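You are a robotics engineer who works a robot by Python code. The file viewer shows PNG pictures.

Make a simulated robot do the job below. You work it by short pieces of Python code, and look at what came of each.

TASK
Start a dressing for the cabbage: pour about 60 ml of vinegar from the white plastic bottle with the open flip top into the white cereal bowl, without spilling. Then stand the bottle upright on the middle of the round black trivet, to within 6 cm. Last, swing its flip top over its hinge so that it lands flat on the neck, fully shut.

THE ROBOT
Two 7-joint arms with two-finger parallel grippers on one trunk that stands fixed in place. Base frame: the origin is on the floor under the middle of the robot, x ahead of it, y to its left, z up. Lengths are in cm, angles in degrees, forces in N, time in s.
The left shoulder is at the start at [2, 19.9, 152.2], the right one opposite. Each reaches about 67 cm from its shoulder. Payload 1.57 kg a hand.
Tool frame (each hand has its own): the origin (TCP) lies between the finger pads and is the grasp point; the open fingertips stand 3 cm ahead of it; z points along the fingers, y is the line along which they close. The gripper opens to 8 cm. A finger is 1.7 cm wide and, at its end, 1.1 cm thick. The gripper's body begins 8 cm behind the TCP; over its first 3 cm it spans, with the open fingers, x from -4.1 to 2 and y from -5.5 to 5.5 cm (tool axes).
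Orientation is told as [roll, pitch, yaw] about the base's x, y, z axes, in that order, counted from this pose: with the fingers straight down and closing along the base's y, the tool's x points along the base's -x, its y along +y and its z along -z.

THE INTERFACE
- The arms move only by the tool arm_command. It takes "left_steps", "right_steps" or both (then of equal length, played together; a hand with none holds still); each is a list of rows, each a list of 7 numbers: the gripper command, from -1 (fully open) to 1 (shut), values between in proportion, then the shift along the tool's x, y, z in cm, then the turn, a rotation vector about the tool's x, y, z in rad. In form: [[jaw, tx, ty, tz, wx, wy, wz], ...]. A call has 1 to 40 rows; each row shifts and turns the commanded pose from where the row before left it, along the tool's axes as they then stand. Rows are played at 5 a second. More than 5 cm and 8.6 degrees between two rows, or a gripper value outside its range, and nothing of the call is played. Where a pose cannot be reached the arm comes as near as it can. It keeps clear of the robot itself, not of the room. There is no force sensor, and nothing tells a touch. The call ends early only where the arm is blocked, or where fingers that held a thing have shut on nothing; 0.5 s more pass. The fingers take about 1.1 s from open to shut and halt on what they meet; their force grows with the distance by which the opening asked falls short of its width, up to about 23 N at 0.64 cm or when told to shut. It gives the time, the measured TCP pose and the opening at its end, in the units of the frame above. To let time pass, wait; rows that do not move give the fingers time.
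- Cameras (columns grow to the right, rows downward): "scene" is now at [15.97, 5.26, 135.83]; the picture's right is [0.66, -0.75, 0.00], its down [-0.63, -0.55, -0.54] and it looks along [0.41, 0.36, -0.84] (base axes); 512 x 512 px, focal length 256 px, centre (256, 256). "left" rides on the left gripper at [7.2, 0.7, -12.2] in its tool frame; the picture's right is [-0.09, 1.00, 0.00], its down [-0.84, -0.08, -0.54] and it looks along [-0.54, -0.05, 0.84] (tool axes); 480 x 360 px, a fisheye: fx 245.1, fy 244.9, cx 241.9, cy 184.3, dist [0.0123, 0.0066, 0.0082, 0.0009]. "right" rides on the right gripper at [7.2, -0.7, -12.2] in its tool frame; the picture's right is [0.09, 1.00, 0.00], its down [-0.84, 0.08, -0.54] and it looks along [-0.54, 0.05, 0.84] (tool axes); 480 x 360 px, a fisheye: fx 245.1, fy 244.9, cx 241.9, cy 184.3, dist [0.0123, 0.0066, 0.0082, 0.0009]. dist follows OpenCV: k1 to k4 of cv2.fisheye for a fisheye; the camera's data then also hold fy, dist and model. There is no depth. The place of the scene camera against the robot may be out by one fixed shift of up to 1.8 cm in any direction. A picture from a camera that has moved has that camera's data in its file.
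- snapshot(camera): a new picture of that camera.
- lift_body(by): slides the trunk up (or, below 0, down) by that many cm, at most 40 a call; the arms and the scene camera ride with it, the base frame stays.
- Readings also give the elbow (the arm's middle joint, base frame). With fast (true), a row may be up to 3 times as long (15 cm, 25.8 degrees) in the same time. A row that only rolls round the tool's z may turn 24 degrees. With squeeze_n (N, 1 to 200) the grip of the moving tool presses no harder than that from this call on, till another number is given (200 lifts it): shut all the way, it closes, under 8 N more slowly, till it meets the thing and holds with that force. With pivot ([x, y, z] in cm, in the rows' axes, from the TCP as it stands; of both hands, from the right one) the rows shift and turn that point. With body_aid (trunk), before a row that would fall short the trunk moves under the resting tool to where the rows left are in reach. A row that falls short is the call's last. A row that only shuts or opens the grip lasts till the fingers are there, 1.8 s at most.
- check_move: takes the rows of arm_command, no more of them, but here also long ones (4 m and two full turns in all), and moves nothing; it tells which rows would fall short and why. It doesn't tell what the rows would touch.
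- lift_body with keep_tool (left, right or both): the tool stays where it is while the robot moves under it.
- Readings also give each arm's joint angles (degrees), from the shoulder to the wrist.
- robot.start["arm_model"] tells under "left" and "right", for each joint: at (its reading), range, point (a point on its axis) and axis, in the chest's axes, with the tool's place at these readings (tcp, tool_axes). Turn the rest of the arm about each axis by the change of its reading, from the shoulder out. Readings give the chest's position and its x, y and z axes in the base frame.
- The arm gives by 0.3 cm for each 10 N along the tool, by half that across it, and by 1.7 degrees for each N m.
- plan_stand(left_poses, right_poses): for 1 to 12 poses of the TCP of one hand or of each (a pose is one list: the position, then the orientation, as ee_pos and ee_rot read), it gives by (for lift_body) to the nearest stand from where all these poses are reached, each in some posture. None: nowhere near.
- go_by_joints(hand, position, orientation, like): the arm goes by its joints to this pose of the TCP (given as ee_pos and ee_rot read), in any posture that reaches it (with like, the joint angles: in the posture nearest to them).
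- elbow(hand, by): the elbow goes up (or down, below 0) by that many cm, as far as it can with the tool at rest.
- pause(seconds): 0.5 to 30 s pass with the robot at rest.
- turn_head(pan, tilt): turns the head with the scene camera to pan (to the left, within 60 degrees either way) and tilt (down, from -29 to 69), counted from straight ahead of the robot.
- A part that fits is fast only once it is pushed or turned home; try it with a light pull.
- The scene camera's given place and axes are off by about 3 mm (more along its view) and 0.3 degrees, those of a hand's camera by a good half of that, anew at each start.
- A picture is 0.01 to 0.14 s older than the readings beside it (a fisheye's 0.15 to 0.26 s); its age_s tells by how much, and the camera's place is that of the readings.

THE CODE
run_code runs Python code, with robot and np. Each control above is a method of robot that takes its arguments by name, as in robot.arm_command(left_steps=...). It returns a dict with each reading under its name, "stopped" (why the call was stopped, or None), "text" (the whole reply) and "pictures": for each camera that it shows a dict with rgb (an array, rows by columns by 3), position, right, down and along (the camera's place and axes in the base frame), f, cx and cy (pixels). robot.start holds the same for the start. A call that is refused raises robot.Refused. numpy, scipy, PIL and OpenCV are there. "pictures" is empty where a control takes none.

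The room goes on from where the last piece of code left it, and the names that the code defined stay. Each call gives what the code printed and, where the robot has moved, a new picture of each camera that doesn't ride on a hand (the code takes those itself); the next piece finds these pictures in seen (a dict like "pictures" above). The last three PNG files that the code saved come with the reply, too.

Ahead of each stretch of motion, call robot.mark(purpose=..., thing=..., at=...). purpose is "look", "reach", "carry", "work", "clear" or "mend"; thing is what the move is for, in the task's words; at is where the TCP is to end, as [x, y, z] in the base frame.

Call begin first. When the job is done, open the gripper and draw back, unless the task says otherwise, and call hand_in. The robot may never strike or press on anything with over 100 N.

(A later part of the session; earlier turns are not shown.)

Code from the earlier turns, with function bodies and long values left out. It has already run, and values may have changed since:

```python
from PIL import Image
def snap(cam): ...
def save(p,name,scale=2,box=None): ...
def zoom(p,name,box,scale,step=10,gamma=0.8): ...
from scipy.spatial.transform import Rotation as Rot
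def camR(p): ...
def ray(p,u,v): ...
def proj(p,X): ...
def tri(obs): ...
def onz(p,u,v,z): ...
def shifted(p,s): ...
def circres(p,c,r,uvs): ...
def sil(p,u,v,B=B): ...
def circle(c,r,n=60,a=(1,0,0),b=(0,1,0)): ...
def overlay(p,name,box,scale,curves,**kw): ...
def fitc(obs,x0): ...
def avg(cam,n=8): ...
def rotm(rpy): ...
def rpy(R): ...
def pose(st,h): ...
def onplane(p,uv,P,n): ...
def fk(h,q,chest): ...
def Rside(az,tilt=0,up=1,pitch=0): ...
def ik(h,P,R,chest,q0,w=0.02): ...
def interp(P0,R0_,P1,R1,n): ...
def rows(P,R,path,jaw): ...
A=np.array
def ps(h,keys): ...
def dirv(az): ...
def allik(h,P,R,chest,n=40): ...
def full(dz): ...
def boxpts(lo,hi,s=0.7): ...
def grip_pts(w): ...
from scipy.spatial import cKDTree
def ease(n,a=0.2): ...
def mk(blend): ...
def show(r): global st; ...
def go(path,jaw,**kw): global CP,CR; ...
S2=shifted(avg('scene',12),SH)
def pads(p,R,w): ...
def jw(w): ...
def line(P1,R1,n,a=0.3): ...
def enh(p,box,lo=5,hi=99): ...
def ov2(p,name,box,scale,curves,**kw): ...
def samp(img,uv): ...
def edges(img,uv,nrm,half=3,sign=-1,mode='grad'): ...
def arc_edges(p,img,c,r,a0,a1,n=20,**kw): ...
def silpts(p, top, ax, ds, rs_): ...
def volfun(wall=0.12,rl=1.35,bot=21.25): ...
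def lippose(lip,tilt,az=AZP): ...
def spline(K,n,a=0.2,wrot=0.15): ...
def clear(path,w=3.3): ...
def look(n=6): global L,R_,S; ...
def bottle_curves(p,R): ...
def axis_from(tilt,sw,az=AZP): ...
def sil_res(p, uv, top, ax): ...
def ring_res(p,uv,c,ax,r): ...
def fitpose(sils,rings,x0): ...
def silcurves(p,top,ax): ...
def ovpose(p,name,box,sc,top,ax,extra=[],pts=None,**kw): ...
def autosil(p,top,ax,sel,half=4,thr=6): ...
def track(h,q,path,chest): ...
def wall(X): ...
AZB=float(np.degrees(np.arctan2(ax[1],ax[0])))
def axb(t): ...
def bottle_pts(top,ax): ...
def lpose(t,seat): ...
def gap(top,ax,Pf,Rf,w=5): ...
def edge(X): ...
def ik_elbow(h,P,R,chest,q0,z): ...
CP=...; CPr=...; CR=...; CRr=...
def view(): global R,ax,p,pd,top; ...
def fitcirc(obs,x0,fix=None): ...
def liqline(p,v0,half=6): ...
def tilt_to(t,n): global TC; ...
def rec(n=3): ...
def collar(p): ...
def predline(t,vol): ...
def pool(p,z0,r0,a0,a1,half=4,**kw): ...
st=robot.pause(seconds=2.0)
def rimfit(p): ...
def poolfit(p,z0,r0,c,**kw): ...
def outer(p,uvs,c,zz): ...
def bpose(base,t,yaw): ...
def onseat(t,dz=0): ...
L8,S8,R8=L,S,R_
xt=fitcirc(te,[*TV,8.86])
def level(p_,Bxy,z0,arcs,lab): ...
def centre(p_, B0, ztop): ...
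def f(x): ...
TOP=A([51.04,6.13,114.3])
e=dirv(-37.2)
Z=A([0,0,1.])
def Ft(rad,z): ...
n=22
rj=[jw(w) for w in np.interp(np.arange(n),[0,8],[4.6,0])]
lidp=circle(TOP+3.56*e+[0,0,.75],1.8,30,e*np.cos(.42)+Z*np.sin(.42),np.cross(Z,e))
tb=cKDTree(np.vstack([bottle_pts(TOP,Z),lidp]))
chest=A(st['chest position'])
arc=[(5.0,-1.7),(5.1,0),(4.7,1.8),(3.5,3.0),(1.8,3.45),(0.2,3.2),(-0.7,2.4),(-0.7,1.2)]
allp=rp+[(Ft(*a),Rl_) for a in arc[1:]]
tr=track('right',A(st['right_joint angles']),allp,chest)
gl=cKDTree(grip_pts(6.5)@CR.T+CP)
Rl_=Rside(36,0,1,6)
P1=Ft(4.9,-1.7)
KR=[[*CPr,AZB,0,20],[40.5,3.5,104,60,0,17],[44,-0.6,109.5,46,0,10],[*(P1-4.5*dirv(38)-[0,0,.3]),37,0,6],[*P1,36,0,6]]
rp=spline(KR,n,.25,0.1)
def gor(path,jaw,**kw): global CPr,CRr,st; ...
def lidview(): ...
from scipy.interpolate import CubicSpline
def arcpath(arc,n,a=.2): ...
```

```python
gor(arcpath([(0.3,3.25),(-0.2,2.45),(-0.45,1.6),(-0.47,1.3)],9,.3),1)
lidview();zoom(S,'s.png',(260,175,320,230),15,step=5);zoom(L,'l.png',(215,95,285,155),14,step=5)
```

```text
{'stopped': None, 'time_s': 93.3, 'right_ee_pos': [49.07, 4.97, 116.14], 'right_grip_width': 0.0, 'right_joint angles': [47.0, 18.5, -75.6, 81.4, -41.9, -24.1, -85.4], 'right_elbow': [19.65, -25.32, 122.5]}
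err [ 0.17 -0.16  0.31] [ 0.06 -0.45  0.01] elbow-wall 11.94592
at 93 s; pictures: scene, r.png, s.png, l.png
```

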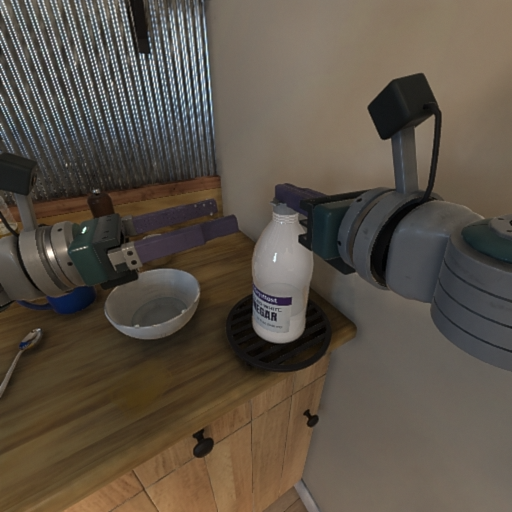

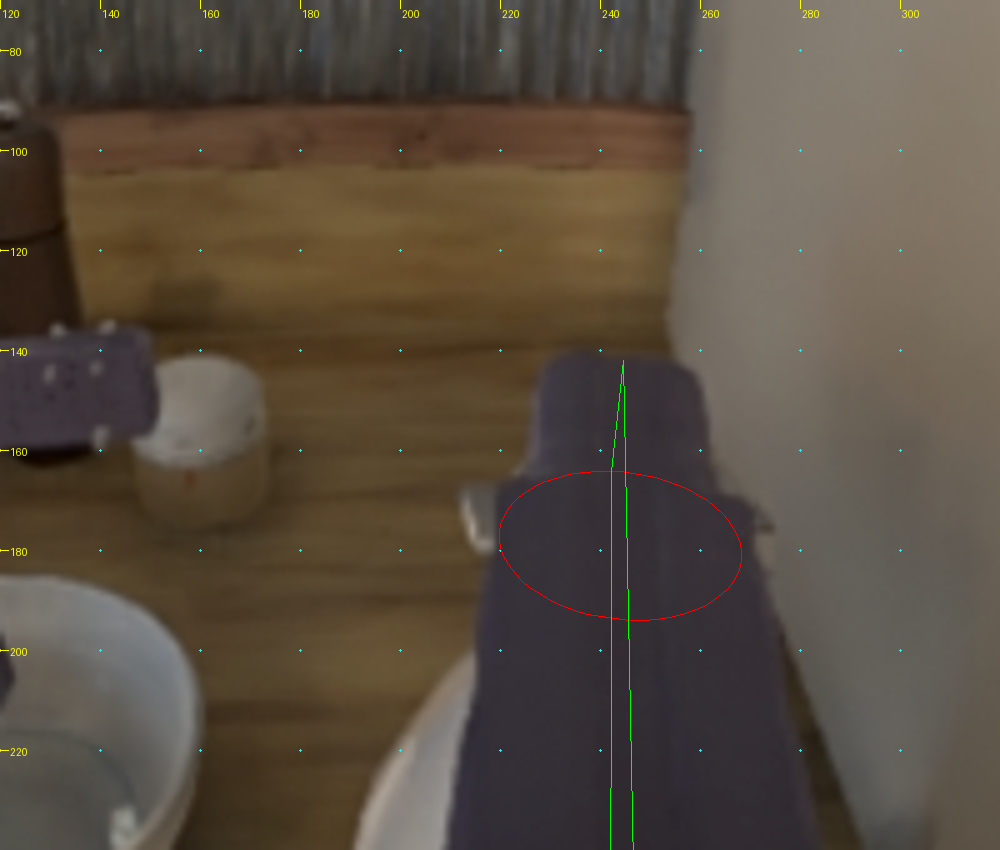

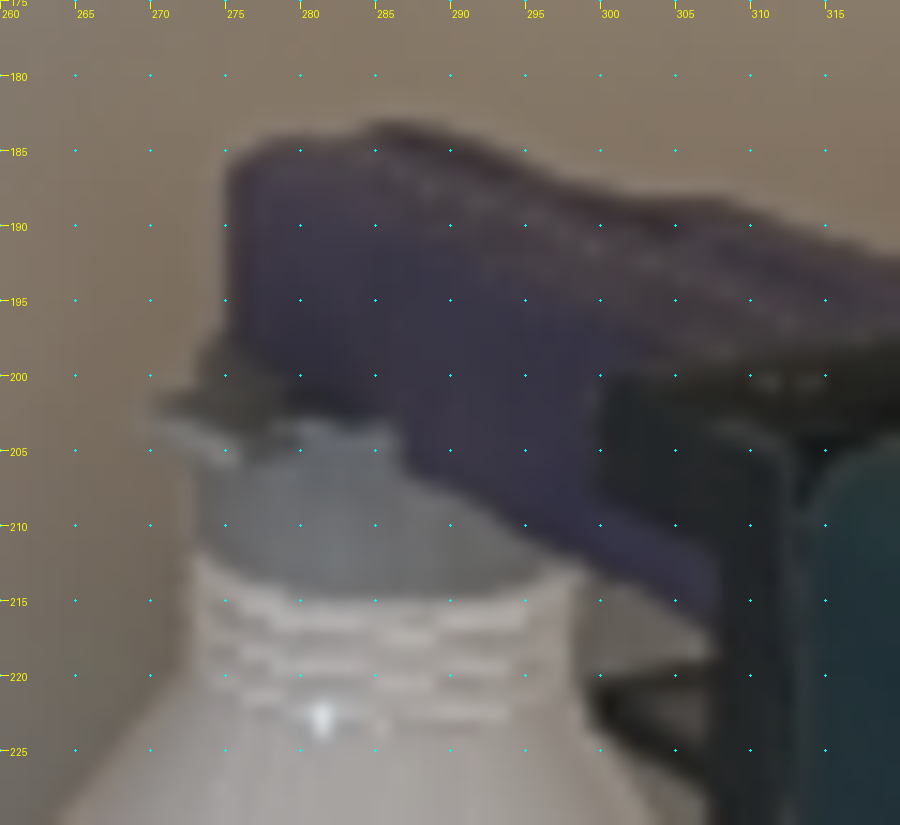

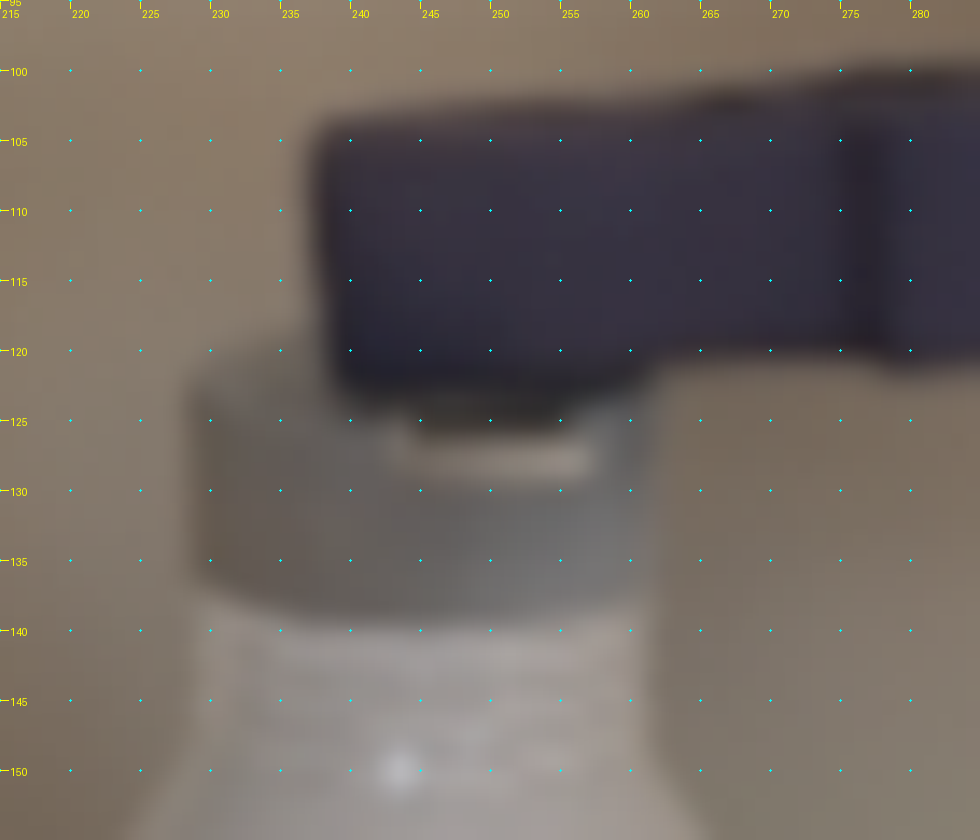

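```python
Lp,Sp=L,S
KR=[[*CPr,36,0,6],[*(CPr+[0,0,1.2]),36,0,6],[*(CPr-2.5*dirv(30)+[0,0,1.8]),35,0,6],[*(CPr-9*dirv(28)+[0,0,1.0]),30,0,3]]
n=15;rp=spline(KR,n,.3,0.1);rj=[jw(w) for w in np.interp(np.arange(n),[5,13],[0,8])]
tr=track('right',A(st['right_joint angles']),rp,chest);wm=min(wall(J[3]) for q,er,J in tr)
c=robot.check_move(right_steps=rows(CPr,CRr,rp,rj))['text'];dl_=min(gl.query(grip_pts(4*(1-j))@R.T+p)[0].min() for (p,R),j in zip(rp,rj));print(wm,c,dl_)
if wm>9 and 'every row' in c and dl_>2.5:
    robot.mark(purpose='clear',thing='shut vinegar bottle',at=[float(v) for v in rp[-1][0]])
    gor(rp,rj);look(14)
    zoom(S,'s.png',(260,180,315,230),16,step=5);zoom(L,'l.png',(215,100,275,155),15,step=5);zoom(R_,'r.png',(190,100,280,185),11,step=10)
```

```text
10.368230062483532 every row is in reach 3.4579500592531343
{'stopped': None, 'time_s': 96.6, 'right_ee_pos': [41.04, 0.84, 116.83], 'right_grip_width': 8.01, 'right_joint angles': [36.3, 31.7, -78.6, 109.7, -47.2, -44.4, -89.2], 'right_elbow': [15.38, -30.46, 120.79]}
err [ 0.09 -0.06  0.  ] [-0.33 -0.22  0.21] elbow-wall 11.264959999999997
at 97 s; pictures: scene, s.png, l.png, r.png
```

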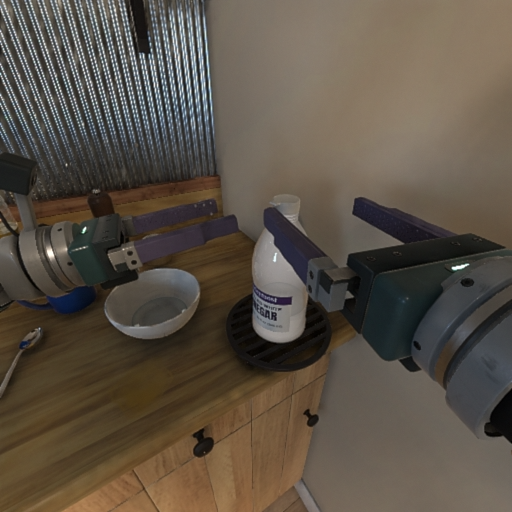

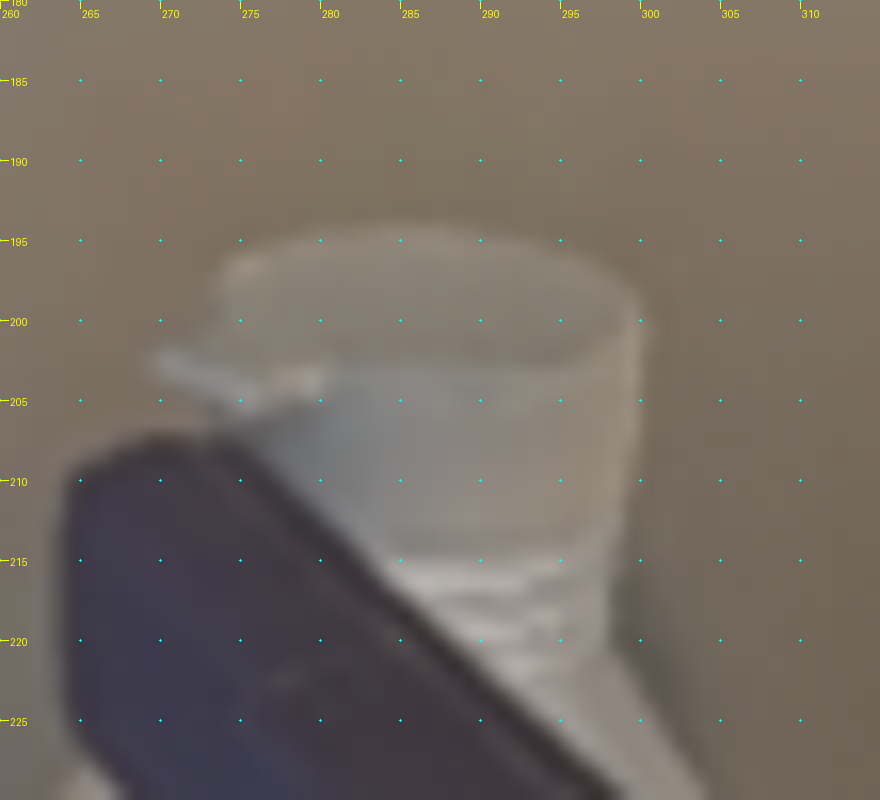

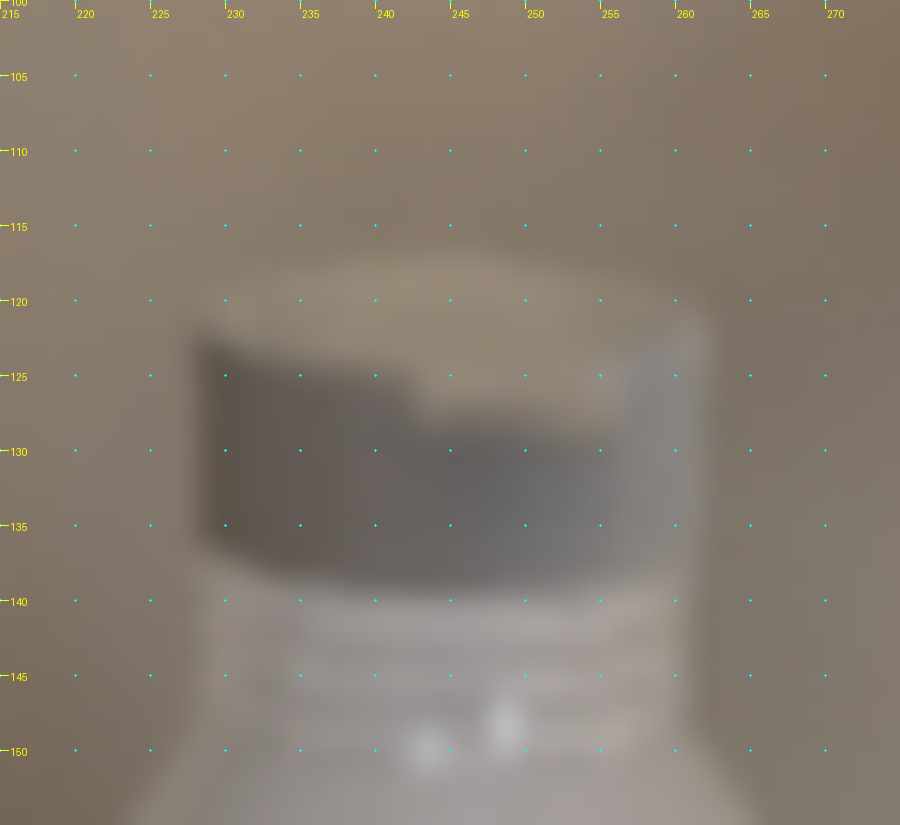

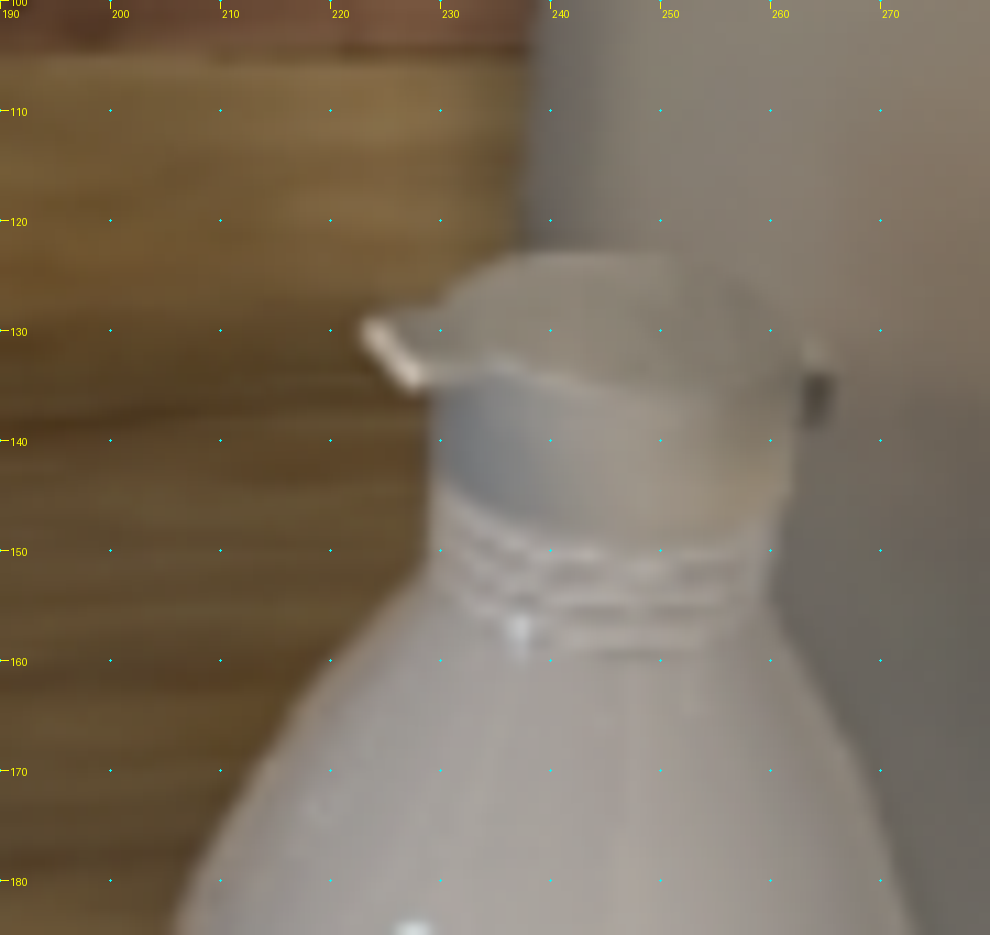

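```python
Image.fromarray(np.vstack([A(zoom(q,None,(130,70,400,260),3.5,step=1000,gamma=.7)) for q in (S2,S8)])).save('s.png');zoom(S,'l.png',(0,220,360,440),3.2,step=1000,gamma=.7);save(R_,'r.png')
print(np.linalg.norm(TOP[:2]-xt[0][:2]))
```

```text
0.3312296300037657
at 97 s; pictures: s.png, l.png, r.png
```

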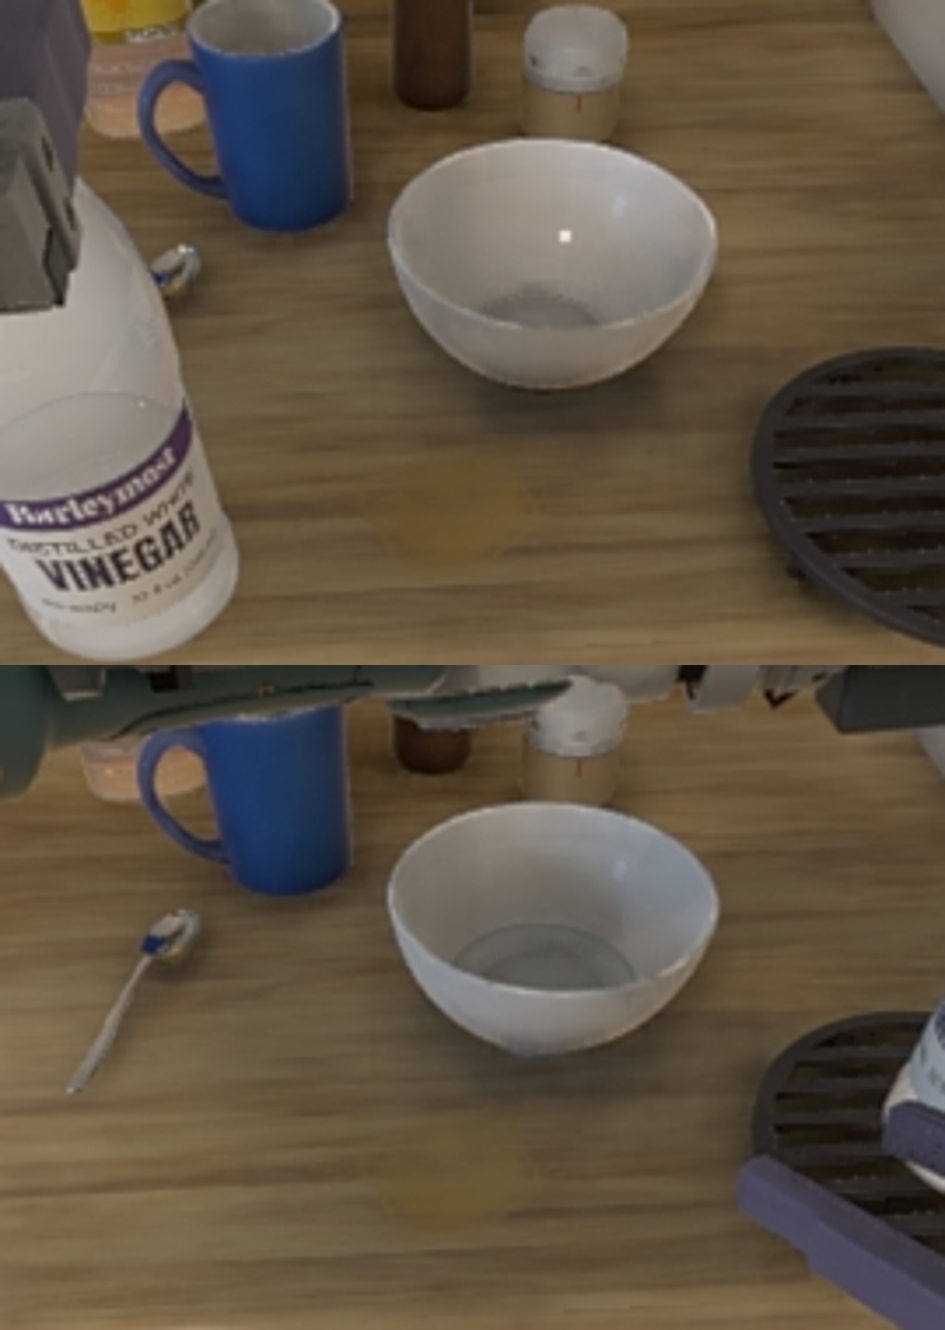

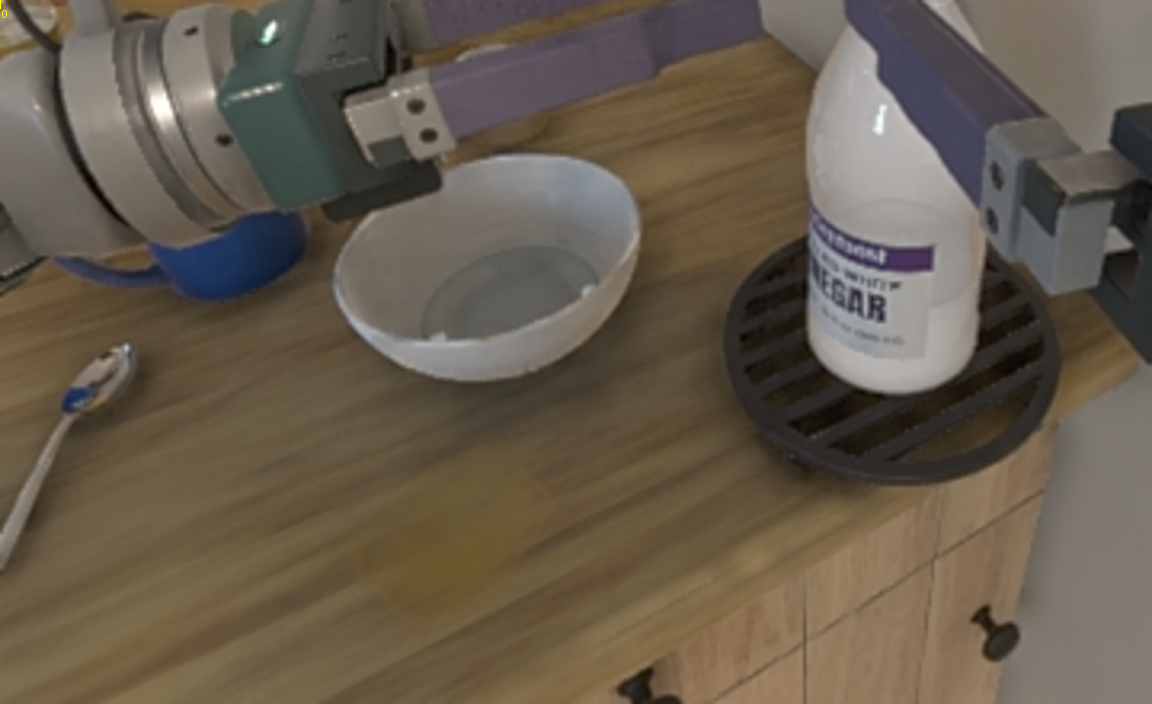

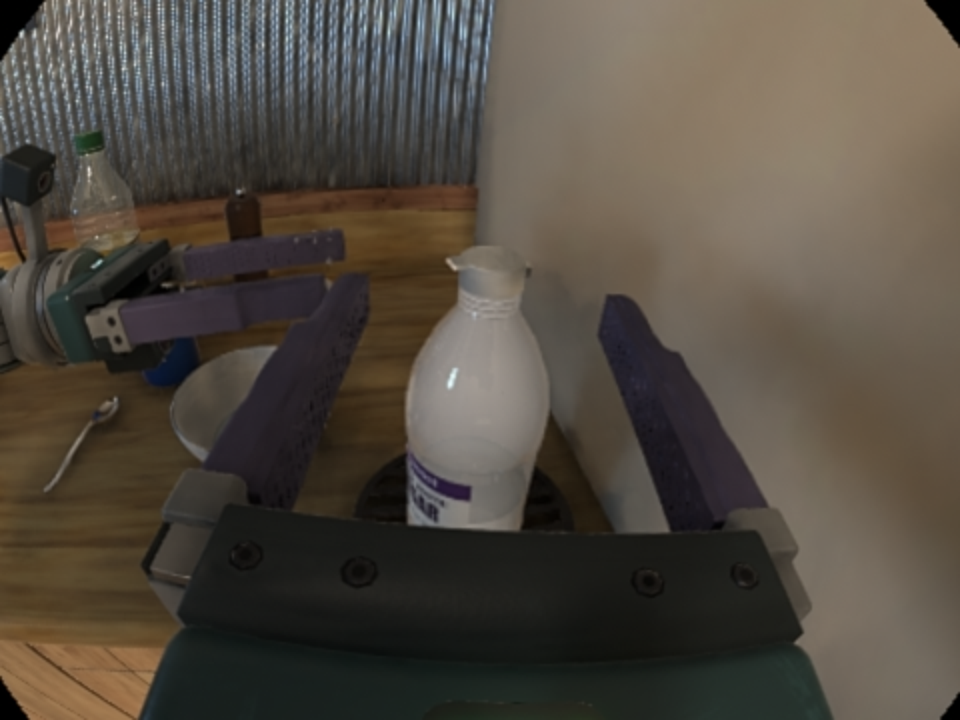

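Request:
hand_in()

```text
Handed in.
```

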